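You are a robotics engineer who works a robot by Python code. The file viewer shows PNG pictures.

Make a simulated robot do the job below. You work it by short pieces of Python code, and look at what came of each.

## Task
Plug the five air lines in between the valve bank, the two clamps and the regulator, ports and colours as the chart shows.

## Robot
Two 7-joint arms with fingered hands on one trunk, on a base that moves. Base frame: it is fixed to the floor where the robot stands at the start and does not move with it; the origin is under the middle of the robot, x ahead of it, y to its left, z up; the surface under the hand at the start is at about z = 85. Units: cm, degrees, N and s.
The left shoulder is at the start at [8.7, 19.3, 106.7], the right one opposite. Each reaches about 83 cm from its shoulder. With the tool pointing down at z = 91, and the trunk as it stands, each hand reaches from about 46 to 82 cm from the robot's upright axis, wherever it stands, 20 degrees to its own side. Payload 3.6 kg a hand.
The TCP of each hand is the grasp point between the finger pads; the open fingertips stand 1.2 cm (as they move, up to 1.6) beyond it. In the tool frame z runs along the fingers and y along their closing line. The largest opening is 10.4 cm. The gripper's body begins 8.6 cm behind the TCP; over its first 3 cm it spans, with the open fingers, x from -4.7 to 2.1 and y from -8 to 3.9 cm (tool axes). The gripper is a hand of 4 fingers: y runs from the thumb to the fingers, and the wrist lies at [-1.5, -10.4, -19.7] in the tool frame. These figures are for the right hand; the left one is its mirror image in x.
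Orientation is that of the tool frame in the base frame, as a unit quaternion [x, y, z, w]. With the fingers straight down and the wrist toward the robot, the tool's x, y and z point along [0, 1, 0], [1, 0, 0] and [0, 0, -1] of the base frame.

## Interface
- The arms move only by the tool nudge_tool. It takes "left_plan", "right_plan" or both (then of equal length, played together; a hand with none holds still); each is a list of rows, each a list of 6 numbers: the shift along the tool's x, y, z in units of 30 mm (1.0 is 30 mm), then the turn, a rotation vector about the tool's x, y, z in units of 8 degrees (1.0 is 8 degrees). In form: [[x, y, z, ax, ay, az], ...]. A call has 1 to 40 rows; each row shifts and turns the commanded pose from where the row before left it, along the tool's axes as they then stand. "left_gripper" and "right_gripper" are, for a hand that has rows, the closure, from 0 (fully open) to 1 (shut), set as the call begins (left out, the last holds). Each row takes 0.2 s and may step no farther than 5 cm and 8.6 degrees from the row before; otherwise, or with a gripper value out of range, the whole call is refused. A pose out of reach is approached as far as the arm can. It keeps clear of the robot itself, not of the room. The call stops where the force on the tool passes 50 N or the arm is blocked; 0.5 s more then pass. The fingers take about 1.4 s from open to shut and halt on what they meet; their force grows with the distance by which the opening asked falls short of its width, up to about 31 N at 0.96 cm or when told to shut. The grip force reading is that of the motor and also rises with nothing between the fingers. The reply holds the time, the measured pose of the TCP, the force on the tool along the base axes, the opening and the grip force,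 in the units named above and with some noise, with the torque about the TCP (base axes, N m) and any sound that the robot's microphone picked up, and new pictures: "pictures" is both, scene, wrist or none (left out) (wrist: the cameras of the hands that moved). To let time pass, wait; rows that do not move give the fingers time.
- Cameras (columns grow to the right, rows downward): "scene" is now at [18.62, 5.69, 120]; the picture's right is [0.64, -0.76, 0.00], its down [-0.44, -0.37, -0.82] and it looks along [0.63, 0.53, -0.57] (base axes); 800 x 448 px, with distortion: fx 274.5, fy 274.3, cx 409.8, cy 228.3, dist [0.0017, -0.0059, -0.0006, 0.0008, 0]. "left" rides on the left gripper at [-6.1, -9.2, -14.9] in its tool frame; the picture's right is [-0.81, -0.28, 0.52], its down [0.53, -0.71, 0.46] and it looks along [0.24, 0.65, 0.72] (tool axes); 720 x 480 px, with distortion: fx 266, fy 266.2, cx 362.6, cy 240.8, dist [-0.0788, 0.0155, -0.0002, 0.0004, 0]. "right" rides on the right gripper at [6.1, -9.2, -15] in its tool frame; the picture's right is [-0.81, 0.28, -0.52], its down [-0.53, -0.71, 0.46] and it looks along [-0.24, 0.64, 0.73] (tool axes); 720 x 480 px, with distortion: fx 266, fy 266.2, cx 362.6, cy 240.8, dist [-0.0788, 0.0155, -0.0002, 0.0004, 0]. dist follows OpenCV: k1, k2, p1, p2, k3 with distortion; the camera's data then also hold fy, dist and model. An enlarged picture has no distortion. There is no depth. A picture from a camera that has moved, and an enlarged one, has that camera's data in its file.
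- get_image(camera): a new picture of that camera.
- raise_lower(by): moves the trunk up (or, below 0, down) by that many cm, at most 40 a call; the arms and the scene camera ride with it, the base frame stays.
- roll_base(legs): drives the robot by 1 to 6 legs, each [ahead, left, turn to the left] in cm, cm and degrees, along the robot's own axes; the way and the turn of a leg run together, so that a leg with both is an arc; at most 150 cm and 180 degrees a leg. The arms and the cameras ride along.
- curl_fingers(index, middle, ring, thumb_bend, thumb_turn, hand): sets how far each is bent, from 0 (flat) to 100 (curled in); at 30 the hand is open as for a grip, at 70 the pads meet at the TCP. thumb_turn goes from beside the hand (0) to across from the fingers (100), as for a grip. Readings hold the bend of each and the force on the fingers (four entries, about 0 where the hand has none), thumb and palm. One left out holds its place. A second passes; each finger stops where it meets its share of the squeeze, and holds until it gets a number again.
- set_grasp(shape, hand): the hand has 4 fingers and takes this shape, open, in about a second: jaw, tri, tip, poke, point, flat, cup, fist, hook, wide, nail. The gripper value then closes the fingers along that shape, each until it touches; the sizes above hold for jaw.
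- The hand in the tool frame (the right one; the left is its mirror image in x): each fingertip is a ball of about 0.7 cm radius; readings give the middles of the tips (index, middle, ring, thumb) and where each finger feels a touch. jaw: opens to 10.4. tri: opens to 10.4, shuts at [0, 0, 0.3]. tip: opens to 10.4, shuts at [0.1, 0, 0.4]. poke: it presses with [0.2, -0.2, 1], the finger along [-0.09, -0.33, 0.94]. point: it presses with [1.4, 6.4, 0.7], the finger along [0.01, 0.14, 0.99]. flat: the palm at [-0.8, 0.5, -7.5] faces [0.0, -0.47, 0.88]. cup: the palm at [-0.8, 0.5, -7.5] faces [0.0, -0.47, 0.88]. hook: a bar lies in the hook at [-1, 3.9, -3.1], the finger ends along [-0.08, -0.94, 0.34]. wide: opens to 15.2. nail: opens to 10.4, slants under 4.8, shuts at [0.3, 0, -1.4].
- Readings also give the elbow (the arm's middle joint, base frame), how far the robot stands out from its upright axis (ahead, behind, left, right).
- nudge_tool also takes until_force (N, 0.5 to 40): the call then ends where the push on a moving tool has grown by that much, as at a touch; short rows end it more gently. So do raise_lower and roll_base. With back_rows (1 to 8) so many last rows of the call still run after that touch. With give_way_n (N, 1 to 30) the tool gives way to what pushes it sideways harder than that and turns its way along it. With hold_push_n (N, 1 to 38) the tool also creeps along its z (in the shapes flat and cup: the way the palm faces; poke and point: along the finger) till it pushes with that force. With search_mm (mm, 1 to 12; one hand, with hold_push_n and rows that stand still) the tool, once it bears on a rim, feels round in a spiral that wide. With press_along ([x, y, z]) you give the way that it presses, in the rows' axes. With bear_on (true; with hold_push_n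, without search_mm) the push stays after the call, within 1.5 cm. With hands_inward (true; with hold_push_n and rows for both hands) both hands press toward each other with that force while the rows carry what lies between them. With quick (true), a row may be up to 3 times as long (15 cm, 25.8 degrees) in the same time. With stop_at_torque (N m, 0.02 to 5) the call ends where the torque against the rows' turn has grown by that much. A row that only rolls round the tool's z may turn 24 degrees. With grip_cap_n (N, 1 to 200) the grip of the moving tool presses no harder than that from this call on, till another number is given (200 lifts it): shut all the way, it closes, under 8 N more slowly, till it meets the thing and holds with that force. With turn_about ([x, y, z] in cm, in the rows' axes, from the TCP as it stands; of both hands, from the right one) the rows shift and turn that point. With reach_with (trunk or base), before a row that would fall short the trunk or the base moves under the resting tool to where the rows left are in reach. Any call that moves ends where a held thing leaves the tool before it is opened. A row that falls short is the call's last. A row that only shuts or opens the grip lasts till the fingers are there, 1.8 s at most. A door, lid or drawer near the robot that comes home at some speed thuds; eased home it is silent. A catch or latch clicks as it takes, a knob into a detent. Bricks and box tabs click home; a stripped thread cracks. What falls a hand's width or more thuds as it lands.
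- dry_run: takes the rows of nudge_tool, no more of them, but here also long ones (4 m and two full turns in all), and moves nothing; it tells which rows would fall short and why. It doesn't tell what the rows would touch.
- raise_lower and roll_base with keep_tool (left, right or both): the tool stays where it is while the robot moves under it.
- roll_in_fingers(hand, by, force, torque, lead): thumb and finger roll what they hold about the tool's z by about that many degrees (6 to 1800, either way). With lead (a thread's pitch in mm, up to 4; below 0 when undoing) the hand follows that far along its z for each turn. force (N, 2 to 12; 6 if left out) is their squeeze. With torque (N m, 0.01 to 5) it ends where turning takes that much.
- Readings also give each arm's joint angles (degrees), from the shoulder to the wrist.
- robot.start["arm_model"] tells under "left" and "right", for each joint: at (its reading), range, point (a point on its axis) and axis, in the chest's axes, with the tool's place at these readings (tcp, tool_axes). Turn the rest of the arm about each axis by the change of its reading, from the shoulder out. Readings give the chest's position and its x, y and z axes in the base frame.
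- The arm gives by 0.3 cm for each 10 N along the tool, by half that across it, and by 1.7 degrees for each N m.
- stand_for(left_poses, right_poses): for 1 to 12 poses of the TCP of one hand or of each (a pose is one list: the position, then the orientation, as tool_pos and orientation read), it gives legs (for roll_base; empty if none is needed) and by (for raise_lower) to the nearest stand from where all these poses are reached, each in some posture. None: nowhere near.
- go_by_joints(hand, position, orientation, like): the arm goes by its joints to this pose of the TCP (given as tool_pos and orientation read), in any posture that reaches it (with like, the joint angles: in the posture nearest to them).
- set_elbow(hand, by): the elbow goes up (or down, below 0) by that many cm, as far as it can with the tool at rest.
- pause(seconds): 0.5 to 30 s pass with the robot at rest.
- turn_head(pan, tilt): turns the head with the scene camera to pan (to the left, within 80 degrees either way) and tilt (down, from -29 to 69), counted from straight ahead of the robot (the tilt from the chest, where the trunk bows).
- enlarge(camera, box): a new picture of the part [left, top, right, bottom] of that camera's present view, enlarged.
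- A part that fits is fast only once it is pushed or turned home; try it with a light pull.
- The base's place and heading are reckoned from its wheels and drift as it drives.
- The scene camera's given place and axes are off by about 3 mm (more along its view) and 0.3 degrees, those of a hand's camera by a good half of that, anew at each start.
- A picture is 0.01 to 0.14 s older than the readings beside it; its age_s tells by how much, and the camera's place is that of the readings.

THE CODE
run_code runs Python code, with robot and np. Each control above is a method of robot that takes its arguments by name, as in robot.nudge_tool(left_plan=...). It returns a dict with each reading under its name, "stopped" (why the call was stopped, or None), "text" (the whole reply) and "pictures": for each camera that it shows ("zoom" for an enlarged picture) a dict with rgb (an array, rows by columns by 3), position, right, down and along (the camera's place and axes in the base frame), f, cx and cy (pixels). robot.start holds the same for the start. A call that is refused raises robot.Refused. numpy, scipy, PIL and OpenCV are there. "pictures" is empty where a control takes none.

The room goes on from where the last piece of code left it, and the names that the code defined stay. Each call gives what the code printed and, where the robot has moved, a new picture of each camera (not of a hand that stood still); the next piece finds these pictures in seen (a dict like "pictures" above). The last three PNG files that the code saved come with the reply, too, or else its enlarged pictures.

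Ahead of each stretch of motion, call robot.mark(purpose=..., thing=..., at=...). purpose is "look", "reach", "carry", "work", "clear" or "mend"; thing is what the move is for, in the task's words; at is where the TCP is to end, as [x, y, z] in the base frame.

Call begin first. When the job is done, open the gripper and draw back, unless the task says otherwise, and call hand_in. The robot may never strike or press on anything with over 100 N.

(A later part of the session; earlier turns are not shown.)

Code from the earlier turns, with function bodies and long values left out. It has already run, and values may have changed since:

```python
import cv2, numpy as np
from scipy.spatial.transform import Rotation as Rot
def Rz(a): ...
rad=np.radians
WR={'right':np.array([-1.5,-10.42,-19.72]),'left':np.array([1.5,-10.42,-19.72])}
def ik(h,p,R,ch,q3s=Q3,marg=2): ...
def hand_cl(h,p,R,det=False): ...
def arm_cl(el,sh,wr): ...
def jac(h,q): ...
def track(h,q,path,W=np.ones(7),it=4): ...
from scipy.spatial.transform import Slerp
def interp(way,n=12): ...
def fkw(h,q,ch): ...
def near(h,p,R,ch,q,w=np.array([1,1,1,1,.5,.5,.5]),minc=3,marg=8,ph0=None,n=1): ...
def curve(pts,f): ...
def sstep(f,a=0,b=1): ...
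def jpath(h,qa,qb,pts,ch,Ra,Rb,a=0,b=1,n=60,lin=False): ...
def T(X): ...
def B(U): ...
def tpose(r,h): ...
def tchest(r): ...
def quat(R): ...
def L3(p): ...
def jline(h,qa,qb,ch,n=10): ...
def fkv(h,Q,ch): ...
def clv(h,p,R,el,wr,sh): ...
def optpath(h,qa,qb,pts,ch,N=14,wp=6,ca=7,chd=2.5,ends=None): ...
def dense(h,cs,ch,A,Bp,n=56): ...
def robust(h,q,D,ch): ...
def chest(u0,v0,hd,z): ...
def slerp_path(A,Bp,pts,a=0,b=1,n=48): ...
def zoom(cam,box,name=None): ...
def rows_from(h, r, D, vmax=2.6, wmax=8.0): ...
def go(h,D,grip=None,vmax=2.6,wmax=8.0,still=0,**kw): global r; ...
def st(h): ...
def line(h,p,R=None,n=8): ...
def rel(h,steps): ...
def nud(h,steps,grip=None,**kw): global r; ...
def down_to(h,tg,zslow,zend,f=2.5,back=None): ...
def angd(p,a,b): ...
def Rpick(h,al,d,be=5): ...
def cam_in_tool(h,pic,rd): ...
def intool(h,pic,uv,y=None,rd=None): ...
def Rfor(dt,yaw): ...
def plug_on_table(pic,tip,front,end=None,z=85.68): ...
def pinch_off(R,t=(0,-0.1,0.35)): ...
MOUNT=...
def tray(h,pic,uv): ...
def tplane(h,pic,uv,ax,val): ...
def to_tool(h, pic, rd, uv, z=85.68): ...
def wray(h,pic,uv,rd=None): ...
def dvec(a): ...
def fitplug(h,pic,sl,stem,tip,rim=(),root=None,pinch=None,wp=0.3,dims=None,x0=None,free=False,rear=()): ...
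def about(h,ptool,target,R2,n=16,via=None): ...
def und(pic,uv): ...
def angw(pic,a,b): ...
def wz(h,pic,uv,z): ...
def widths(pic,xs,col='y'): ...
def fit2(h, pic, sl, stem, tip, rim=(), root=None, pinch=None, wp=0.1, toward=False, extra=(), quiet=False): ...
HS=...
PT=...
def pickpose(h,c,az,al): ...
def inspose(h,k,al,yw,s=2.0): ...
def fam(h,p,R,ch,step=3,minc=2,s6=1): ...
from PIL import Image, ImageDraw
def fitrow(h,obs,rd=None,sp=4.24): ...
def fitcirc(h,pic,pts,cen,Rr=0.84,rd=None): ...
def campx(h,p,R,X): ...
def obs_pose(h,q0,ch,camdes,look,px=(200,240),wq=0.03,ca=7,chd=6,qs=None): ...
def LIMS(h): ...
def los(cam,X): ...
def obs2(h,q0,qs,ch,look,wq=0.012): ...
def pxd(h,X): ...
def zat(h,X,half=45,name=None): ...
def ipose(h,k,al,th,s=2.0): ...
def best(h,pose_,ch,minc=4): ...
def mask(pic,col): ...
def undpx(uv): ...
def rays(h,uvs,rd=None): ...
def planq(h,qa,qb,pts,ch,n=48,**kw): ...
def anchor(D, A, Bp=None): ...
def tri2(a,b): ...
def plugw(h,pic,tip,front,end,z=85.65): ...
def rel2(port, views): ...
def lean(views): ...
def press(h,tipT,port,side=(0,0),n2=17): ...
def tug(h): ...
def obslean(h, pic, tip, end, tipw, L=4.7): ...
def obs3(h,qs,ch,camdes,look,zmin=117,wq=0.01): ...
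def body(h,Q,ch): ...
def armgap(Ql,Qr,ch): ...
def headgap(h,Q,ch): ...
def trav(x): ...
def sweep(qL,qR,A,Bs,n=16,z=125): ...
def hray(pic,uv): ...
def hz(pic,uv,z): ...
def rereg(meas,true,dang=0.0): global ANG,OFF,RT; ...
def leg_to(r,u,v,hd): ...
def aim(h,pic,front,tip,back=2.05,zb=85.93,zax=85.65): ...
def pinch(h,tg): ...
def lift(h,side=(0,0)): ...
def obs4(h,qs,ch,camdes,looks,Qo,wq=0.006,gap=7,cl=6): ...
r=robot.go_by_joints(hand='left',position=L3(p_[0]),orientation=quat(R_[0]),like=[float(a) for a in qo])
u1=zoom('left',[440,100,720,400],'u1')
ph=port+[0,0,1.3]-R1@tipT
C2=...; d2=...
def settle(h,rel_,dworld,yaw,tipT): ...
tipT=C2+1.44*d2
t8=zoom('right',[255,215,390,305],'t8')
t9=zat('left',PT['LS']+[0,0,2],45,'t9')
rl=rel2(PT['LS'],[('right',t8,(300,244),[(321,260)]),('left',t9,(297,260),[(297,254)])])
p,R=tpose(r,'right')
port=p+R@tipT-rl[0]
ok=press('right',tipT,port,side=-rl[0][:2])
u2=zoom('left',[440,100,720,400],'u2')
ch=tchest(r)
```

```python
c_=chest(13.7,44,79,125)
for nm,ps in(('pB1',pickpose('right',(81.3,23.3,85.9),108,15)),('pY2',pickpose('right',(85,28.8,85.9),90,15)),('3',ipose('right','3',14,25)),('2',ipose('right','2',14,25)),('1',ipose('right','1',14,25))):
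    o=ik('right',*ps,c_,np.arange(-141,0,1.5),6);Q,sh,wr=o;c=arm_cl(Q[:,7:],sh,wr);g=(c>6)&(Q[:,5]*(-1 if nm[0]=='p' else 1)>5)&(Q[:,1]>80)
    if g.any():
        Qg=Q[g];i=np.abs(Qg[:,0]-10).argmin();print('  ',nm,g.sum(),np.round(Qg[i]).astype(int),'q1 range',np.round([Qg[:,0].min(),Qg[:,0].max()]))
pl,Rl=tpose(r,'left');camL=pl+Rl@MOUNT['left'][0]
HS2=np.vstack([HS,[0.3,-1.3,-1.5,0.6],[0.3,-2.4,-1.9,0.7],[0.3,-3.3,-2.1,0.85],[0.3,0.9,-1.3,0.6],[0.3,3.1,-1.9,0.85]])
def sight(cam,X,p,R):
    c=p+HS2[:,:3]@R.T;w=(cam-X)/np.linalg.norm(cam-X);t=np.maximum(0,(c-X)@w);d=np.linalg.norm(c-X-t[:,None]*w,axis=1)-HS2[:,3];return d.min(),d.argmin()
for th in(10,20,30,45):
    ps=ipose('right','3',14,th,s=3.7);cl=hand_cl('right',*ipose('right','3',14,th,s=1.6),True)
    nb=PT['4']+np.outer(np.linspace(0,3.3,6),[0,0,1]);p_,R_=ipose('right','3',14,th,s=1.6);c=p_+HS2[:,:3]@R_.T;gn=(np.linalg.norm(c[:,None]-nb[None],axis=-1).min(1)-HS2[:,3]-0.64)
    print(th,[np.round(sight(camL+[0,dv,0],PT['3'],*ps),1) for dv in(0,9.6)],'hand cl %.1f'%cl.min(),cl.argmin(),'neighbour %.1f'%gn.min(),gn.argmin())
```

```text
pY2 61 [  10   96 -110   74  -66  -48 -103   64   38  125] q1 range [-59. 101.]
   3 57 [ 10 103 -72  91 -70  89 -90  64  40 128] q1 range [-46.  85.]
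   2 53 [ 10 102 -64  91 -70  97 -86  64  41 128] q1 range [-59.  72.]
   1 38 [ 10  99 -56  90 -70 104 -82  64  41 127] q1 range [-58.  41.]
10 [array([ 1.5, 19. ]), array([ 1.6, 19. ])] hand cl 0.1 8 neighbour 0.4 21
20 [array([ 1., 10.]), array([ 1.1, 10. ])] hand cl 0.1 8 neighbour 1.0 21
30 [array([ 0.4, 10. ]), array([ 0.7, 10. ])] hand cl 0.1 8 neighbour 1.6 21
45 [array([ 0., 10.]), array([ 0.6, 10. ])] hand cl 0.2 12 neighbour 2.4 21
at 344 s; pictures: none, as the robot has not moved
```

```python
p,R=tpose(r,'right');q=np.array(r['right_joint angles'])
pg,Rg=pickpose('right',(82.4,23.3,85.9),108,15);hov=pg+[-1.0,-0.5,6]
pa=p-R[:,2]*2.4+[0,0,1.0];qa=near('right',pa,R,ch,q)
o=ik('right',hov,Rg,ch,np.arange(-141,0,9.),5);Qs,sh,wr=o;c=arm_cl(Qs[:,7:],sh,wr)
for qq,cc in zip(Qs,c):
    if cc>4 and qq[5]<0: print(np.round(qq).astype(int),'%.1f'%cc)
qh=near('right',hov,Rg,ch,np.array([45,108,-125,90,-80,-45,-105.]));print(qh)
D,Q=planq('right',qa,qh,[pa,np.array([68,44,100.]),np.array([77,32,99.]),hov],ch,wp=2,chd=3,ca=7);D=anchor(D,(pa,R),(hov,Rg))
print(np.round(Q[::6]));print(np.array([np.r_[d_[0],d_[0]+d_[1]@MOUNT['right'][0],d_[0]+d_[1]@WR['right']] for d_ in D[::6]]))
D=[(p,R)]+interp([(p,R),(pa,R)],4)+D[1:];robust('right',q,D+[(pg,Rg)],ch)
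```

```text
[ 102  141 -123   86  142  -19  -30   51    9  126] 5.7
[  35  111 -123   86  -87  -49 -113   62   26  133] 10.4
[  17  108 -114   86  -81  -56 -112   63   29  131] 9.8
[   1  106 -105   86  -76  -61 -111   64   31  130] 9.2
[ -13  106  -96   86  -72  -65 -110   64   32  129] 8.7
[ -27  106  -87   86  -69  -69 -109   65   34  128] 8.1
[ -40  106  -78   86  -65  -73 -107   65   35  127] 7.5
[ -55  107  -69   86  -61  -77 -105   65   36  125] 6.7
[  42.19  113.38 -126.     85.81  -91.22  -44.87 -113.51]
[[  68.  102. -111.   78.   12.   94.  -51.]
 [  68.  114. -105.   86.    1.   81.  -60.]
 [  67.  124. -100.   93.  -10.   66.  -68.]
 [  65.  131.  -98.  100.  -23.   50.  -77.]
 [  61.  136.  -99.  106.  -36.   32.  -85.]
 [  57.  136. -103.  108.  -50.   14.  -92.]
 [  52.  132. -109.  106.  -64.   -6.  -99.]
 [  47.  124. -117.   98.  -78.  -25. -106.]
 [  42.  113. -126.   86.  -91.  -45. -114.]]
[[ 63.53  48.23  97.24  77.15  35.83  94.51  79.33  33.49 102.96]
 [ 66.5   45.69  98.81  80.34  33.42 100.99  79.12  30.66 109.5 ]
 [ 69.4   42.61  99.41  81.97  31.35 107.3   77.62  28.49 114.67]
 [ 72.37  39.04  99.17  81.96  30.12 112.41  75.39  27.02 117.78]
 [ 75.33  35.33  98.6   80.62  29.8  115.58  73.14  25.84 118.72]
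 [ 78.05  31.84  97.66  78.47  29.75 116.16  71.46  24.25 117.63]
 [ 80.25  28.64  95.88  76.11  28.9  114.04  70.85  21.62 114.91]
 [ 81.64  25.59  93.23  73.93  26.36 110.17  71.57  17.77 111.59]
 [ 81.41  22.95  90.43  72.04  22.02 106.49  73.53  13.5  109.08]]
  end [  75  111 -145   77  -99  -35 -114] [ 61.  21. 128.] min arm 6.8 hand 0.7 maxerr [0. 0.]
  end [  54  103 -138   77  -86  -46 -115] [ 63.  25. 127.] min arm 6.8 hand 0.7 maxerr [0. 0.]
  end [ 124  146 -124   89  -92   25 -171] [ 48.   9. 117.] min arm -1.9 hand 1.5 maxerr [4.5 1.4]
at 344 s; pictures: none, as the robot has not moved
```

```python
pa=p-R[:,2]*3.0+[0,0,2.5];qa=near('right',pa,R,ch,q);print(qa)
for dz in(4,7):
    pv,Rv=D[4+30];pv=pv+[0,0,dz]
    for q1_ in(0,25):
        qv=near('right',pv,Rv,ch,np.array([q1_,130,-85,108,-45,0,-92.]),w=np.array([3,1,1,1,.5,.5,.5]))
        QQ=qa+(qv-qa)*np.linspace(0,1,21)[:,None];a,hd=clv('right',*fkv('right',QQ,ch));print(dz,np.round(qv),pv,'arm %.1f hand %.1f'%(a.min(),hd.min()),hd.argmin())
        qh=near('right',hov,Rg,ch,np.array([q1_,108,-110,86,-79,-58,-112.]));QQ=qv+(qh-qv)*np.linspace(0,1,21)[:,None];P_=fkv('right',QQ,ch);a,hd=clv('right',*P_);print('    then',np.round(qh),'arm %.1f hand %.1f'%(a.min(),hd.min()),'zmin',P_[0][:,2].min())
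        D2,Q2=planq('right',qv,qh,[pv,(pv+hov)/2+[1,0,1],hov],ch,wp=2,chd=3);robust('right',qv,D2+[(pg,Rg)],ch)
```

```text
[  68.17  104.72 -109.5    79.27   10.49   94.6   -48.77]
4 [  -2.  136.  -94.  109. -101.  -39.  -16.] [ 78.05  31.84 101.66] arm 7.8 hand -1.6 6
    then [   4.  107. -106.   86.  -77.  -60. -111.] arm 9.3 hand 5.4 zmin 90.42504353234229
  end [  21   98 -116   77  -77  -54 -113] [ 64.  28. 126.] min arm 7.3 hand 0.7 maxerr [0. 0.]
  end [   4   97 -103   77  -75  -56 -112] [ 64.  29. 126.] min arm 7.0 hand 0.7 maxerr [0. 0.]
  end [  87  118 -145   77 -115  -26 -108] [ 59.  17. 127.] min arm 8.1 hand 0.7 maxerr [0. 0.]
4 [  12.  137.  -96.  109. -112.  -29.  -10.] [ 78.05  31.84 101.66] arm 7.8 hand -1.3 6
    then [  22.  109. -117.   86.  -82.  -54. -113.] arm 10.0 hand 5.4 zmin 90.42504353234229
  end [  79  113 -146   77 -104  -32 -113] [ 60.  20. 128.] min arm 8.3 hand 0.7 maxerr [0. 0.]
  end [  22   98 -117   77  -77  -53 -113] [ 64.  28. 126.] min arm 7.3 hand 0.7 maxerr [0. 0.]
  end [ 100  127 -140   77 -152  -17  -85] [ 56.  13. 125.] min arm 6.6 hand 0.7 maxerr [0. 0.]
7 [-34. 138. -94. 110. -87. -68. -14.] [ 78.05  31.84 104.66] arm 7.8 hand -1.9 5
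    then [   4.  107. -106.   86.  -77.  -60. -111.] arm 9.3 hand 5.3 zmin 90.42504353234229
  end [ -29   97  -75   77  -70  -60 -111] [ 65.  31. 124.] min arm 6.4 hand 0.7 maxerr [0. 0.]
  end [ -32   98  -74   77  -70  -61 -111] [ 65.  31. 124.] min arm 6.4 hand 0.7 maxerr [0. 0.]
  end [ -47   98  -61   77  -67  -63 -110] [ 65.  32. 124.] min arm 6.0 hand 0.7 maxerr [0. 0.]
7 [-34. 138. -94. 110. -87. -68. -14.] [ 78.05  31.84 104.66] arm 7.8 hand -1.9 5
    then [  22.  109. -117.   86.  -82.  -54. -113.] arm 10.0 hand 5.3 zmin 90.42504353234229
  end [ -29   97  -76   77  -70  -60 -111] [ 65.  31. 124.] min arm 6.4 hand 0.7 maxerr [0. 0.]
  end [ -31   98  -74   77  -70  -61 -111] [ 65.  31. 124.] min arm 6.4 hand 0.7 maxerr [0. 0.]
  end [ -46   98  -62   77  -67  -63 -110] [ 65.  32. 124.] min arm 6.0 hand 0.7 maxerr [0. 0.]
at 344 s; pictures: none, as the robot has not moved
```

```python
qh=near('right',hov,Rg,ch,np.array([8,108,-108,86,-79,-58,-112.]))
for k in(22,26):
    Dk=[(a+np.array([0,0,3.0])*sstep(i/(4+k),0.2,1.0),b) for i,(a,b) in enumerate(D[:5+k])]
    for W in(np.ones(7),np.array([.6,.6,.8,.8,1,1,1])**2,np.array([1,1,1,1,.6,.6,.6])**2):
        o=track('right',q,[(a,b,ch) for a,b in Dk[1:]],W=W);qv=o[-1,:7];a0,h0=clv('right',*fkv('right',o[:,:7],ch))
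        QQ=qv+(qh-qv)*np.linspace(0,1,21)[:,None];P_=fkv('right',QQ,ch);a,hd=clv('right',*P_)
        print(k,Dk[-1][0],np.round(qv),'rows %.1f err %.1f | joints arm %.1f hand %.1f'%(a0.min(),o[:,10].max(),a.min(),hd.min()),'zmin %.1f'%P_[0][:,2].min())
```

```text
22 [ 74.36  36.56 101.82] [ 61. 138. -95. 105. -31.  42. -81.] rows 6.8 err 0.0 | joints arm 9.5 hand 0.4 zmin 90.4
22 [ 74.36  36.56 101.82] [ 64. 138. -95. 105. -35.  43. -78.] rows 6.8 err 0.0 | joints arm 9.5 hand 0.5 zmin 90.4
22 [ 74.36  36.56 101.82] [ 56. 138. -95. 105. -24.  40. -86.] rows 6.8 err 0.0 | joints arm 9.5 hand 0.3 zmin 90.4
26 [ 76.28  34.13 101.34] [ 59. 140. -96. 108. -40.  31. -87.] rows 6.8 err 0.0 | joints arm 9.5 hand 0.8 zmin 90.4
26 [ 76.28  34.13 101.34] [ 63. 140. -97. 108. -46.  33. -82.] rows 6.8 err 0.0 | joints arm 9.5 hand 0.9 zmin 90.4
26 [ 76.28  34.13 101.34] [ 55. 140. -96. 108. -32.  28. -93.] rows 6.8 err 0.0 | joints arm 9.5 hand 0.6 zmin 90.4
at 344 s; pictures: none, as the robot has not moved
```

```python
for k in(26,30,34):
    Dk=[(a+np.array([0,0,3.0])*sstep(i/(4+k),0.2,1.0),b) for i,(a,b) in enumerate(D[:5+k])]
    for W in(np.ones(7),np.array([1,1,1,1,.6,.6,.6])**2):
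        o=track('right',q,[(a,b,ch) for a,b in Dk[1:]],W=W);qv=o[-1,:7];a0,h0=clv('right',*fkv('right',o[:,:7],ch))
        QQ=qv+(qh-qv)*np.linspace(0,1,21)[:,None];P_=fkv('right',QQ,ch);a,hd=clv('right',*P_);i=hd.argmin()
        print(k,Dk[-1][0],np.round(qv),'rows %.1f err %.1f | joints arm %.1f hand %.1f'%(a0.min(),o[:,10].max(),a.min(),hd.min()),'at',P_[0][i],hand_cl('right',P_[0][i],P_[1][i],True).argmin())
```

```text
26 [ 76.28  34.13 101.34] [ 59. 140. -96. 108. -40.  31. -87.] rows 6.8 err 0.0 | joints arm 9.5 hand 0.8 at [86.31 26.08 93.77] 11
26 [ 76.28  34.13 101.34] [ 55. 140. -96. 108. -32.  28. -93.] rows 6.8 err 0.0 | joints arm 9.5 hand 0.6 at [86.59 25.25 93.94] 11
30 [ 78.05  31.84 100.66] [ 57. 140. -99. 109. -49.  19. -93.] rows 6.8 err 0.0 | joints arm 9.5 hand 1.3 at [85.76 26.56 94.57] 11
30 [ 78.05  31.84 100.66] [  54.  140.  -99.  109.  -41.   16. -100.] rows 6.8 err 0.0 | joints arm 9.5 hand 1.0 at [86.15 25.78 94.74] 11
34 [79.59 29.68 99.59] [  56.  139. -104.  109.  -58.    7. -100.] rows 6.8 err 0.0 | joints arm 9.5 hand 1.8 at [85.1  26.33 94.48] 11
34 [79.59 29.68 99.59] [  54.  139. -104.  109.  -49.    6. -108.] rows 6.8 err 0.0 | joints arm 9.5 hand 1.4 at [85.63 25.76 94.67] 11
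at 344 s; pictures: none, as the robot has not moved
```

```python
hov=np.array([77.8,24.0,92.5]);qh=near('right',hov,Rg,ch,np.array([8,110,-108,95,-79,-62,-112.]));print(qh)
k=28;Dk=[(a+np.array([-1.5,0,3.0])*sstep(i/(4+k),0.2,1.0),b) for i,(a,b) in enumerate(D[:5+k])]
robot.mark(purpose='clear',thing='first yellow air line at left clamp SHUT',at=L3(Dk[-1][0]))
r=robot.nudge_tool(right_plan=[[0.]*6]*2+rows_from('right',r,Dk,2.8,8),right_gripper=0.81);st('right')
qv=np.array(r['right_joint angles']);QQ=qv+(qh-qv)*np.linspace(0,1,21)[:,None];P_=fkv('right',QQ,ch);a,hd=clv('right',*P_);print(a.min(),hd.min())
u3=zoom('left',[440,100,720,400],'u3')
if a.min()>5 and hd.min()>2.5 and r['stopped'] is None:
    robot.mark(purpose='reach',thing='front blue air line, left plug',at=L3(pg))
    r=robot.go_by_joints(hand='right',position=L3(hov),orientation=quat(Rg),like=[float(a) for a in qh]);st('right')
    u4=zoom('left',[440,100,720,400],'u4');v1=zat('right',[82.4,24,85.7],70,'v1')
```

```text
[   6.13  113.12 -108.     97.95  -75.91  -61.03 -118.57]
t 348.9 stop None | p [ 75.6   32.98 101.14] F [-0.2  0.2  0.5] open 2.01 ff 0.1 [0.0, 0.1, 0.0, 0.0, 0.1, 0.0]
   idx [ 0.31  1.74 -1.35] thb [ 0.2  -1.82 -1.51] q [ 56 142 -98 112 -44  22 -90] elb [ 52.  18. 143.]
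10.819820834656149 4.627190941307134
t 351.2 stop None | p [77.86 23.95 92.34] F [ 1.   0.3 -0.5] open 2.01 ff 0.0 [0.0, 0.1, 0.1, 0.0, 0.0, 0.0]
   idx [ 0.31  1.74 -1.35] thb [ 0.2  -1.82 -1.51] q [   6  113 -108   98  -76  -62 -119] elb [ 63.  31. 134.]
at 351 s; pictures: scene, right, 422_zoom.png, 424_zoom.png, 425_zoom.png
```

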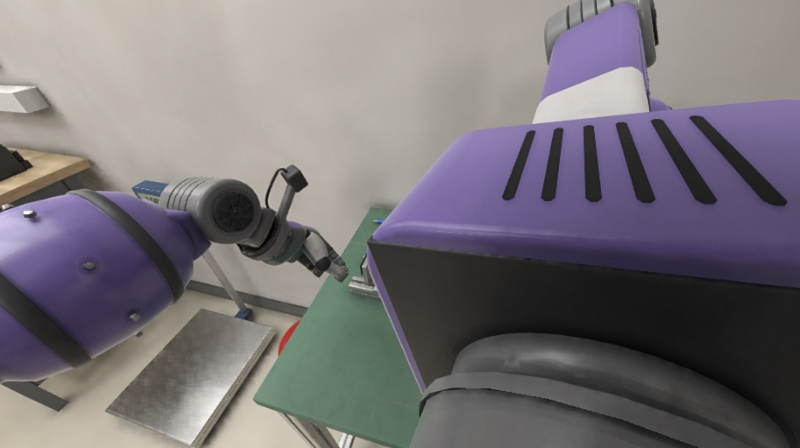

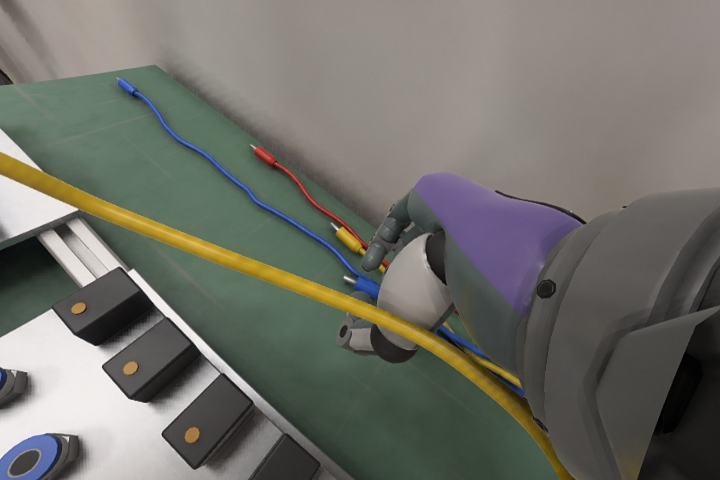

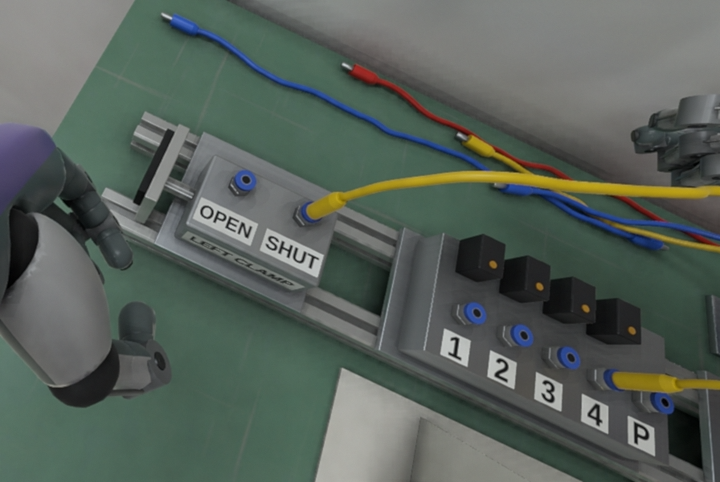

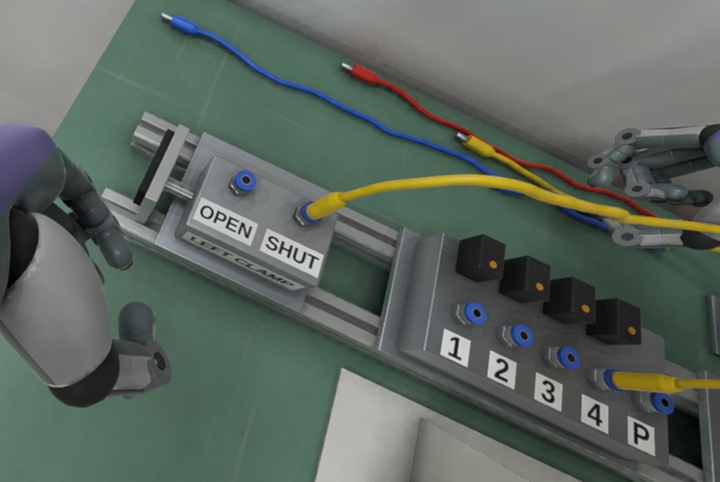

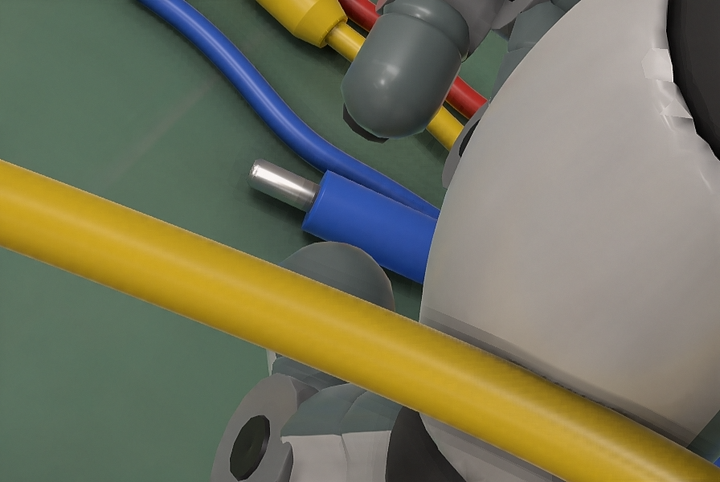

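```python
def trace(col,hA,pts,hB,picB,box=None,tol=0.25,rng_=(4,40)):
    m=np.argwhere(mask(picB,col))[:,::-1]
    if box is not None: m=m[(m[:,0]>=box[0])&(m[:,0]<=box[2])&(m[:,1]>=box[1])&(m[:,1]<=box[3])]
    oB,wB=rays(hB,m)
    for uv in pts:
        o,w=rays(hA,[uv]);t=np.linspace(*rng_,400);X=o+t[:,None]*w[0];E=X-oB;E/=np.linalg.norm(E,axis=1)[:,None];g=((E@wB.T).max(1)>np.cos(rad(tol)))&(X[:,2]>85)
        runs=np.split(np.where(g)[0],np.where(np.diff(np.where(g)[0])>2)[0]+1);print(uv,[np.round(X[i].mean(0),1) for i in runs if len(i)])
lp=robot.get_image(camera='left')['pictures']['left'];Image.fromarray(np.array(lp['rgb'],dtype=np.uint8)).save('a.png')
trace('y','right',[(0,163),(150,230),(300,283),(400,326),(480,375),(545,440)],'left',lp)
fr,dw,az=plugw('right',v1,(251,174),(316,202),(425,250))
print('B2',[wz('right',v1,uv,85.28) for uv in((250,90),(300,140),(350,172),(400,197),(436,213))],'Y2 end',wz('right',v1,(335,30),85.65),wz('right',v1,(445,128),85.3))
```

```text
(0, 163) [array([ 68.3,  33.2, 101.7]), array([68. , 45.2, 93.8])]
(150, 230) [array([ 70. ,  29.8, 100.5]), array([72.7, 42.2, 86.1])]
(300, 283) [array([73.1, 25.8, 97.8]), array([74.4, 26.6, 95. ])]
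(400, 326) [array([75.8, 21. , 95.8]), array([77.3, 20.5, 93.1])]
(480, 375) []
(545, 440) []
tip [81.87 26.45 85.65] front [82.29 25.13 85.65] end [82.99 22.9  85.65] az 107.6 len 1.39 3.73
B2 [array([83.62, 27.72, 85.28]), array([83.42, 26.25, 85.28]), array([83.57, 25.05, 85.28]), array([83.85, 23.94, 85.28]), array([84.09, 23.17, 85.28])] Y2 end [85.93 27.25 85.65] [85.93 24.12 85.3 ]
at 351 s; pictures: a.png
```

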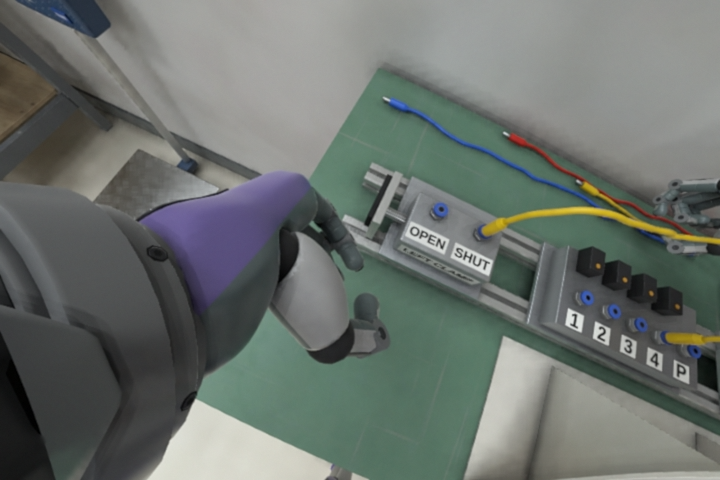

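```python
c=fr-2.1*dw;n_=np.array([dw[1],-dw[0],0]);print(c,n_)
Rg=Rpick('right',15,[np.cos(rad(az+4)),np.sin(rad(az+4)),0],-6);print(Rg[:,1])
NPr=np.array([0.28,-0.08,-1.45])
def at(c,z,Rg): return np.array([c[0],c[1],z])-Rg@NPr
p,R=tpose(r,'right');q=np.array(r['right_joint angles'])
D=slerp_path(R,Rg,[p,at(c-0.6*n_,90.3,Rg),at(c-0.1*n_,87.8,Rg),at(c-0.1*n_,86.25,Rg)],0,0.7,n=20);robust('right',q,D,ch)
go('right',D,vmax=1.5,until_force=4)
v2=zoom('right',[290,220,410,330],'v2')
```

```text
[82.93 23.13 85.65] [0.95 0.3  0.  ]
[0.92 0.37 0.1 ]
  end [   9   95 -109   75  -70  -63 -118] [ 64.  28. 124.] min arm 6.4 hand 0.8 maxerr [0. 0.]
  end [   8   95 -108   75  -70  -63 -118] [ 64.  29. 124.] min arm 6.3 hand 0.8 maxerr [0. 0.]
  end [  15   95 -114   75  -71  -62 -118] [ 64.  28. 125.] min arm 6.4 hand 0.8 maxerr [0. 0.]
t 355.6 stop None | p [82.97 23.34 85.05] F [ 0.1  0.2 -0.2] open 2.01 ff 0.1 [0.0, 0.0, 0.0, 0.0, 0.1, 0.1]
   idx [ 0.31  1.74 -1.35] thb [ 0.2  -1.82 -1.51] q [   8   96 -108   76  -70  -63 -119] elb [ 64.  28. 125.]
at 356 s; pictures: scene, right, 429_zoom.png
```

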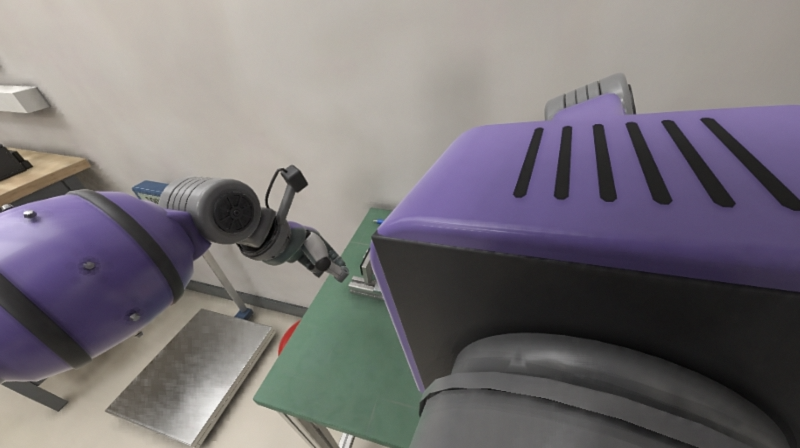

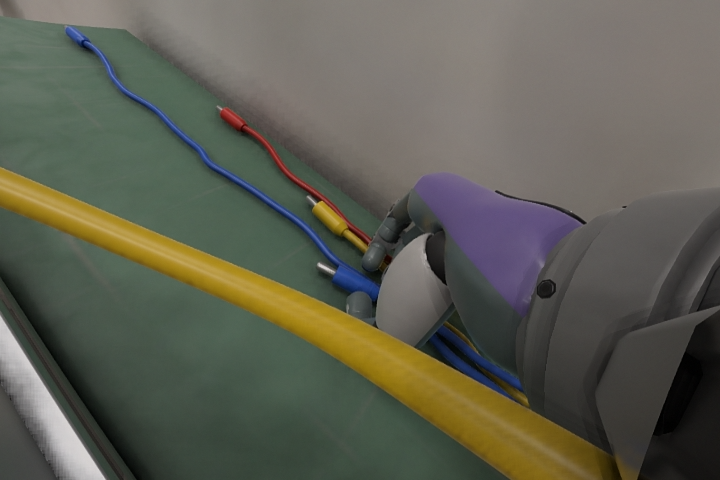

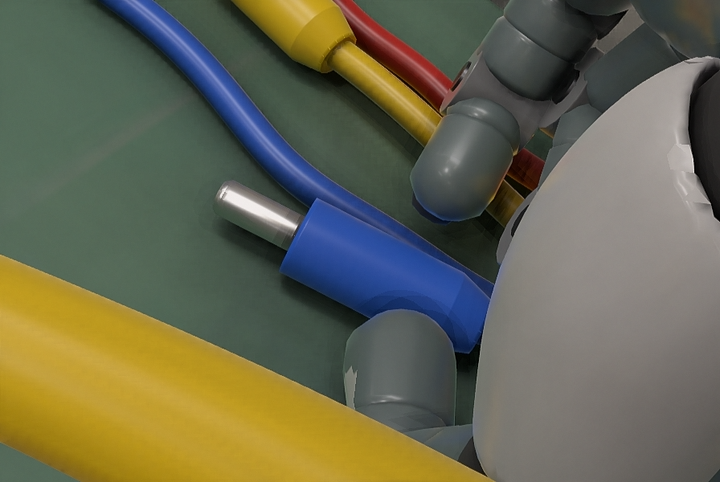

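```python
p,R=tpose(r,'right');print(p+R@np.array(r['right_fingertips'][0]),p+R@np.array(r['right_fingertips'][3]))
nud('right',[-0.3*n_+[0,0,-0.25],-0.6*n_+[0,0,-0.05],-0.7*n_,-0.7*n_+[0,0,-0.05],-0.4*n_+[0,0,-0.05],[0,0,0]]);print(r.get('right_touch'))
v3=zoom('right',[290,220,410,330],'v3')
```

```text
[84.46 23.87 86.61] [81.21 22.44 86.36]
t 357.0 stop None | p [80.48 22.5  84.6 ] F [1.7 1.  1.9] open 2.04 ff 0.0 [0.0, 0.0, 0.0, 0.1, 0.0, 0.0]
   idx [ 0.15  1.79 -1.42] thb [ 0.2  -1.82 -1.51] q [   7   96 -109   81  -68  -66 -123] elb [ 64.  28. 125.]
None
at 357 s; pictures: scene, right, 432_zoom.png
```

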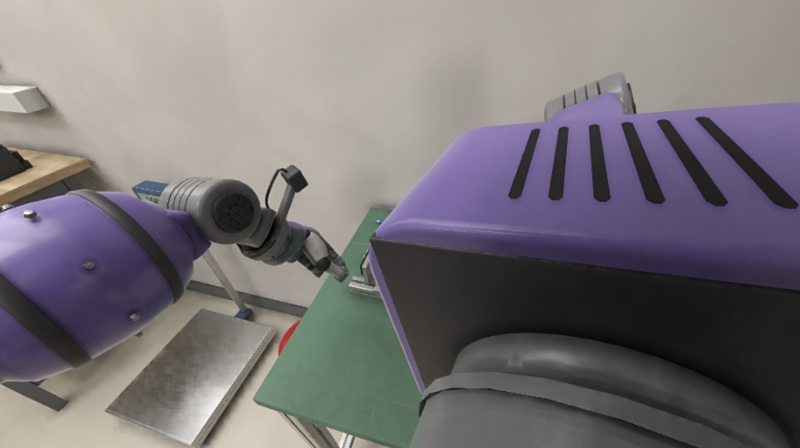

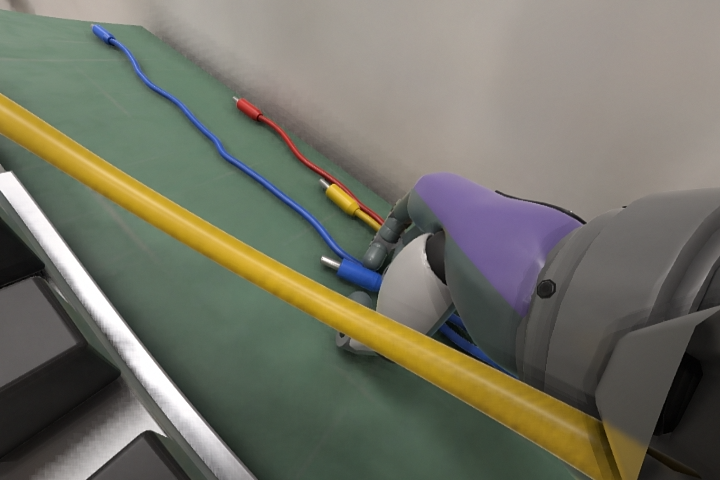

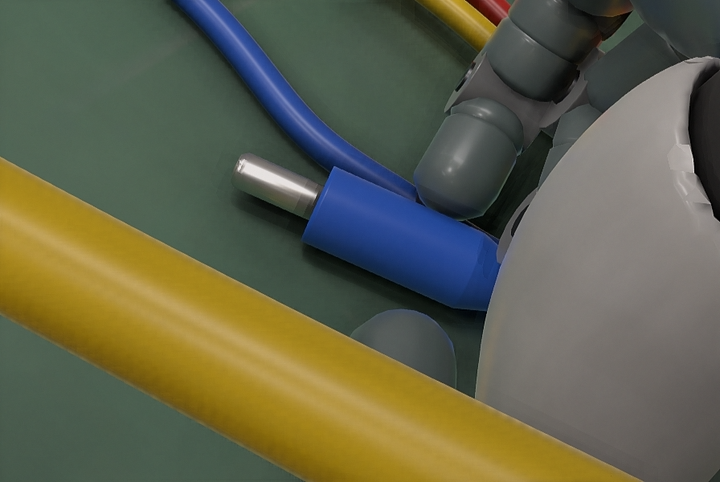

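```python
p,R=tpose(r,'right');print(p+R@np.array(r['right_fingertips'][0]),p+R@np.array(r['right_fingertips'][3]))
nud('right',[[0,0,0.3],-0.3*n_+[0,0,0.05],-0.5*n_,-0.4*n_,[0,0,0]]);print(r.get('right_touch'))
v4=zoom('right',[290,220,410,330],'v4')
```

```text
[82.08 22.9  86.2 ] [78.72 21.6  85.9 ]
t 358.1 stop None | p [79.09 22.21 84.94] F [-0.1  0.2  0.2] open 1.98 ff 0.0 [0.1, 0.0, 0.0, 0.0, 0.1, 0.0]
   idx [ 0.3   1.7  -1.39] thb [ 0.2  -1.82 -1.51] q [   6   96 -110   84  -67  -68 -125] elb [ 64.  28. 125.]
None
at 358 s; pictures: scene, right, 435_zoom.png
```

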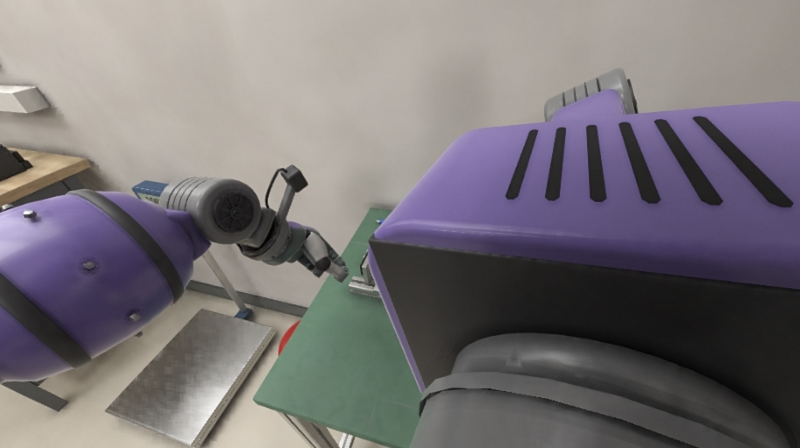

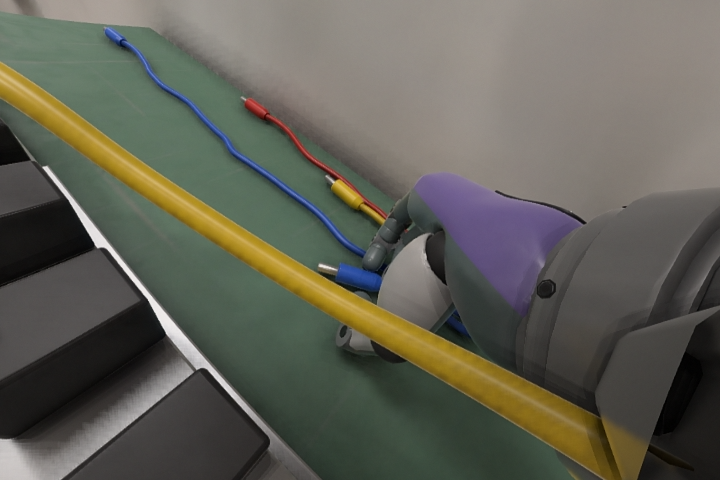

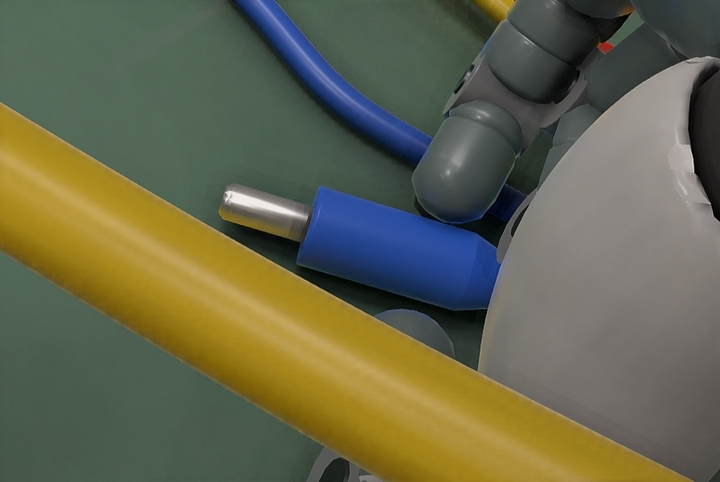

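```python
tg=aim('right',v4,(307,228),(221,202),back=2.1,zb=85.98)
C,d=fit2('right',v4,[(324,187),(400,210),(470,231),(300,266),(370,286),(450,309)],[(236,184),(310,207),(224,221),(300,242)],(221,202),rim=[(320,186),(296,265),(309,226)],toward=True)
p,R=tpose(r,'right');print(p+R@C,p+R@(C-2.1*d),np.degrees(np.arctan2(R[1,0],R[0,0])))
print('B2',[wz('right',v4,uv,85.28) for uv in((380,127),(425,150),(510,205))],'idx',p+R@np.array(r['right_fingertips'][0]))
```

```text
front [78.56 23.93 85.65] az 119.4 len 1.38 TCP [79.77 22.27 84.52] shift [ 0.68  0.06 -0.42]
front [ 2.01  0.42 -0.09] d [ 0.95 -0.11  0.3 ] alpha 17.6 yaw -6.3 rms 0.013 | world dir [-0.46  0.89 -0.06] tip [78.07 25.41 85.48]
[78.73 24.14 85.57] [79.69 22.27 85.71] 112.84184947266785
B2 [array([81.56, 24.72, 85.28]), array([81.81, 23.87, 85.28]), array([82.07, 22.11, 85.28])] idx [80.55 22.72 86.53]
at 358 s; pictures: none, as the robot has not moved
```

```python
p,R=tpose(r,'right');R2=Rz(np.array(rad(6.0)))@R
cc=np.array([79.45,22.15,85.97]);go('right',about('right',NPr,cc,R2,4),vmax=0.3,wmax=2.5,still=1)
nud('right',[[0,0,0]]*5,grip=1.0,grip_cap_n=8);print(r.get('right_touch'))
v5=zoom('right',[290,230,410,330],'v5')
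```

```text
t 359.4 stop None | p [79.8  22.29 84.56] F [0.1 0.1 1.2] open 1.99 ff 0.0 [0.0, 0.0, 0.0, 0.0, 1.0, 0.0]
   idx [ 0.3   1.7  -1.39] thb [ 0.2  -1.82 -1.51] q [   6   94 -110   77  -71  -70 -123] elb [ 64.  28. 124.]
t 361.6 stop None | p [79.8  22.29 84.57] F [1.6 1.  2.4] open 0.72 ff 8.2 [6.8, 0.0, 0.0, 0.0, 6.5, 0.0]
   idx [ 0.37  1.06 -1.4 ] thb [ 0.34 -1.22 -1.44] q [   6   94 -110   77  -71  -70 -123] elb [ 64.  28. 124.]
[[0.16, 0.47, -1.2], None, None, [0.21, -0.69, -1.26]]
at 362 s; pictures: scene, right, 439_zoom.png
```

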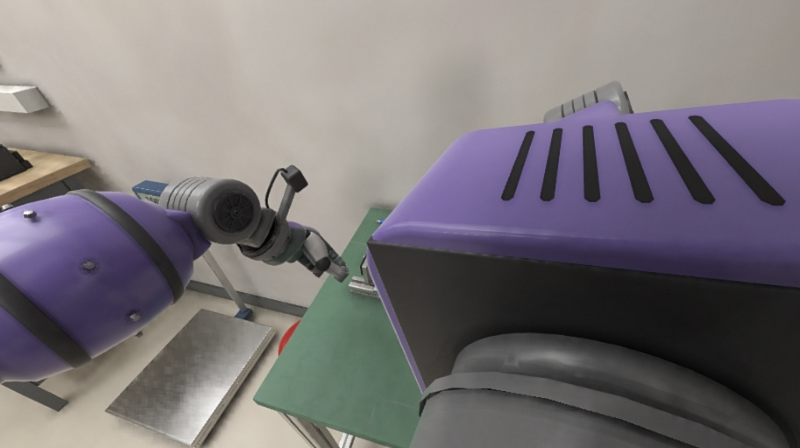

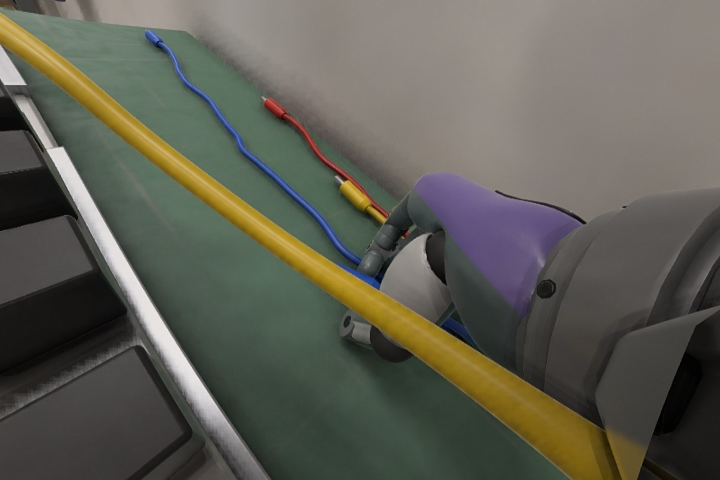

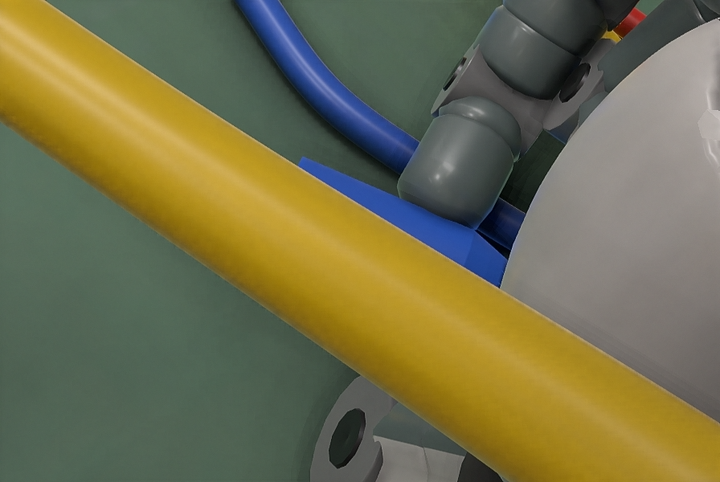

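```python
p,R=tpose(r,'right');robot.mark(purpose='carry',thing='front blue air line to valve bank port 3',at=L3(PT['3']+[0,0,5]))
lift('right',(0.6,0));v6=zoom('right',[290,230,410,330],'v6')
ch=tchest(r);c44=chest(13.7,44,79,125);p,R=tpose(r,'right');q=np.array(r['right_joint angles'])
pi_,Ri=ipose('right','3',14,25,s=5.0);qi=near('right',pi_,Ri,c44,np.array([10,105,-72,93,-70,89,-90.]));print(qi)
for pl_,fr_ in(([78,19,101.],0.0),([77,19,102.],0.2),([76,19,103.],0.35)):
    Rm=Slerp([0,1],Rot.from_matrix([R,Ri]))(fr_).as_matrix()
    D=slerp_path(R,Rm,[p,np.array([80,21,95.]),np.array(pl_)],0.3,1);o=track('right',q,[(a,b,ch) for a,b in D[1:]]);q1=o[-1,:7]
    QQ=q1+(qi-q1)*np.linspace(0,1,21)[:,None];P_=fkv('right',QQ,c44);a,hd=clv('right',*P_);print(np.round(q1),'joints: arm %.1f hand %.1f'%(a.min(),hd.min()),np.round(P_[0][::4]).tolist())
    D2,Q2=planq('right',q1,qi,[P_[0][0],np.array([68,27.5,105.]),pi_+[0.5,0,3],pi_],c44,wp=3,chd=3);print(np.round(Q2[24]));robust('right',q1,D2,c44)
```

```text
t 363.1 stop None | p [80.34 22.28 87.78] F [-0.8 -0.3 -0.2] open 0.59 ff 19.8 [17.3, 0.0, 0.1, 0.1, 16.2, 0.0]
   idx [ 0.45  0.97 -1.35] thb [ 0.34 -1.22 -1.44] q [   4   99 -111   80  -73  -72 -121] elb [ 64.  29. 126.]
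[[0.34, 0.45, -1.0], None, None, [0.32, -0.7, -1.17]]
[ 10.38 108.43 -73.5   95.29 -68.18  88.74 -91.5 ]
[   0.  112. -123.   91.  -78.  -87. -116.] joints: arm 10.4 hand -1.2 [[78.0, 28.0, 101.0], [79.0, 24.0, 93.0], [76.0, 21.0, 88.0], [71.0, 20.0, 87.0], [65.0, 21.0, 90.0], [61.0, 25.0, 98.0]]
[  -0.  143.  -94.  122.  -74.    5. -105.]
  end [ -66  147  -78  125 -161  -35    7] [ 57.  65. 125.] min arm 11.2 hand 2.5 maxerr [14.2  7.5]
  end [ -65  146  -78  123 -163  -37    8] [ 57.  65. 126.] min arm 11.9 hand 3.1 maxerr [14.   7.6]
  end [ -64  147  -80  131 -159  -30    3] [ 57.  65. 126.] min arm 9.9 hand -0.2 maxerr [16.5  8.1]
[  -9.  128. -108.  106.  -83.  -56. -109.] joints: arm 10.4 hand -0.5 [[77.0, 28.0, 102.0], [76.0, 24.0, 96.0], [74.0, 21.0, 93.0], [69.0, 20.0, 92.0], [65.0, 21.0, 94.0], [61.0, 25.0, 98.0]]
[   0.  141.  -83.  118.  -71.   32. -104.]
  end [ -65  147  -78  123 -164  -38   10] [ 57.  65. 126.] min arm 12.1 hand 3.5 maxerr [13.4  7.5]
  end [ -65  147  -77  123 -164  -38   10] [ 57.  65. 126.] min arm 12.1 hand 3.4 maxerr [13.4  7.5]
  end [ -65  146  -77  124 -163  -37    8] [ 57.  65. 125.] min arm 11.6 hand 3.1 maxerr [13.8  7.4]
[-20. 137. -98. 110. -90. -37. -92.] joints: arm 10.4 hand 1.8 [[76.0, 28.0, 103.0], [76.0, 23.0, 100.0], [74.0, 20.0, 97.0], [70.0, 19.0, 96.0], [65.0, 21.0, 96.0], [61.0, 25.0, 98.0]]
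[ -1. 140. -77. 118. -73.  44. -96.]
  end [ -64  147  -79  127 -161  -33    5] [ 57.  65. 126.] min arm 10.7 hand 1.4 maxerr [15.1  7.9]
  end [ -65  147  -77  123 -163  -38    9] [ 57.  65. 126.] min arm 11.9 hand 3.2 maxerr [13.6  7.5]
  end [ -66  147  -77  124 -162  -36    8] [ 57.  65. 125.] min arm 11.4 hand 2.8 maxerr [13.8  7.4]
at 363 s; pictures: scene, right, 442_zoom.png
```

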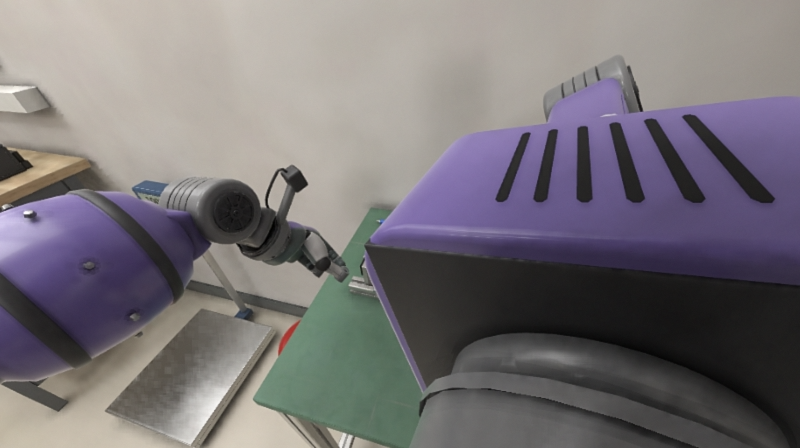

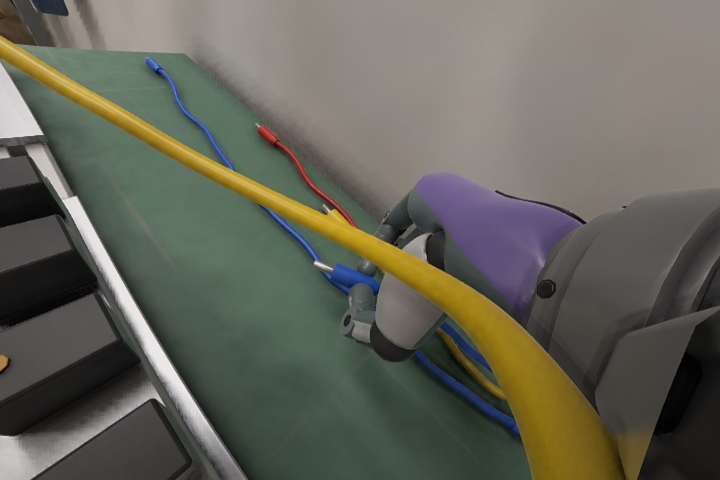

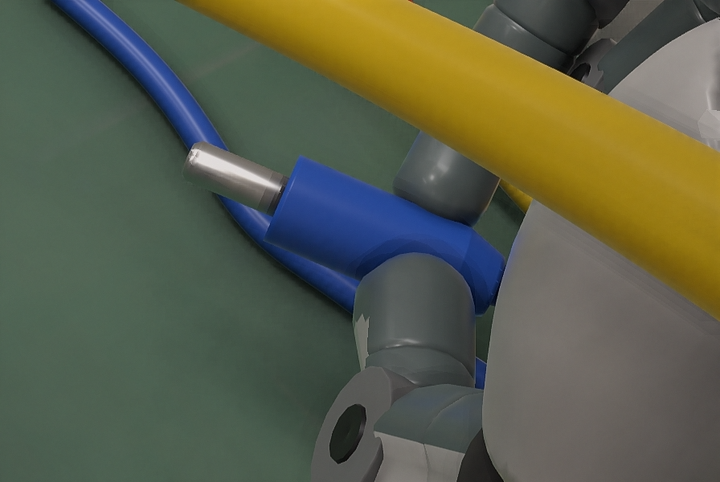

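```python
for tw in(True,):
    C,d=fit2('right',v6,[(305,157),(395,192),(472,225),(268,241),(315,260),(360,277)],[(204,143),(287,177),(190,179),(272,214)],(189,159),rim=[(300,156),(265,239),(288,198)],pinch=(0.45,0.0,-0.9),toward=tw)
tipT=C+1.44*d
for qA in([0,132,-100,108,-78,-40,-110],[0,138,-96,114,-76,-25,-106],[0,141,-92,119,-75,-14,-104]):
    qA=np.array(qA,float);pA,RA=[x[0] for x in fkv('right',qA[None],ch)[:2]]
    D,Q=planq('right',q,qA,[p,(p+pA)/2+[1.5,0,0],pA],ch,wp=2,chd=3);o=track('right',q,[(a,b,ch) for a,b in anchor(D,(p,R))[1:]]);q1=o[-1,:7];print('A',pA,np.round(q1),o[:,10].max())
    for dz in(3,5):
        R1=Rfor(d,25-90);pB=PT['3']+[1.0,0.3,1.3+dz]-R1@tipT;qB=near('right',pB,R1,c44,np.array([5,115,-75,98,-70,85,-90.]))
        QQ=q1+(qB-q1)*np.linspace(0,1,21)[:,None];P_=fkv('right',QQ,c44);a,hd=clv('right',*P_);print('   ',np.round(qB),'arm %.1f hand %.1f'%(a.min(),hd.min()),np.round(P_[0][::4]).tolist())
```

```text
front [ 2.36  0.12 -0.37] d [ 0.98 -0.06  0.19] alpha 11.1 yaw -3.4 rms 0.013 | world dir [-0.52  0.85  0.06] tip [78.6  25.45 88.83]
A [ 79.24  24.26 100.02] [  -4.  132.  -99.  108.  -77.  -43. -109.] 4.7796874181478123e-14
    [  6. 110. -69.  94. -67.  94. -93.] arm 10.9 hand 1.1 [[79.0, 34.0, 100.0], [78.0, 29.0, 95.0], [74.0, 25.0, 93.0], [70.0, 23.0, 93.0], [65.0, 23.0, 96.0], [62.0, 26.0, 101.0]]
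    [  7. 114. -70.  96. -66.  94. -94.] arm 11.7 hand 2.3 [[79.0, 34.0, 100.0], [78.0, 29.0, 96.0], [74.0, 25.0, 94.0], [70.0, 23.0, 95.0], [65.0, 23.0, 98.0], [62.0, 26.0, 103.0]]
A [ 77.09  23.74 100.75] [  -8.  137.  -95.  114.  -75.  -31. -103.] 6.405361479303477e-14
    [  6. 110. -69.  94. -67.  94. -93.] arm 10.9 hand 2.6 [[77.0, 33.0, 101.0], [75.0, 28.0, 97.0], [72.0, 25.0, 95.0], [69.0, 23.0, 95.0], [65.0, 23.0, 97.0], [62.0, 26.0, 101.0]]
    [  7. 114. -70.  96. -66.  94. -94.] arm 11.7 hand 3.9 [[77.0, 33.0, 101.0], [75.0, 28.0, 98.0], [72.0, 25.0, 96.0], [69.0, 23.0, 97.0], [65.0, 24.0, 99.0], [62.0, 26.0, 103.0]]
A [ 73.73  23.87 100.13] [-10. 141. -91. 119. -77. -22. -98.] 1.3899070007722587e-13
    [  6. 110. -69.  94. -67.  94. -93.] arm 10.9 hand 3.3 [[74.0, 33.0, 100.0], [73.0, 28.0, 98.0], [71.0, 25.0, 96.0], [68.0, 23.0, 96.0], [65.0, 24.0, 98.0], [62.0, 26.0, 101.0]]
    [  7. 114. -70.  96. -66.  94. -94.] arm 11.7 hand 4.5 [[74.0, 33.0, 100.0], [73.0, 28.0, 98.0], [71.0, 25.0, 97.0], [68.0, 23.0, 98.0], [64.0, 24.0, 100.0], [62.0, 26.0, 103.0]]
at 363 s; pictures: none, as the robot has not moved
```

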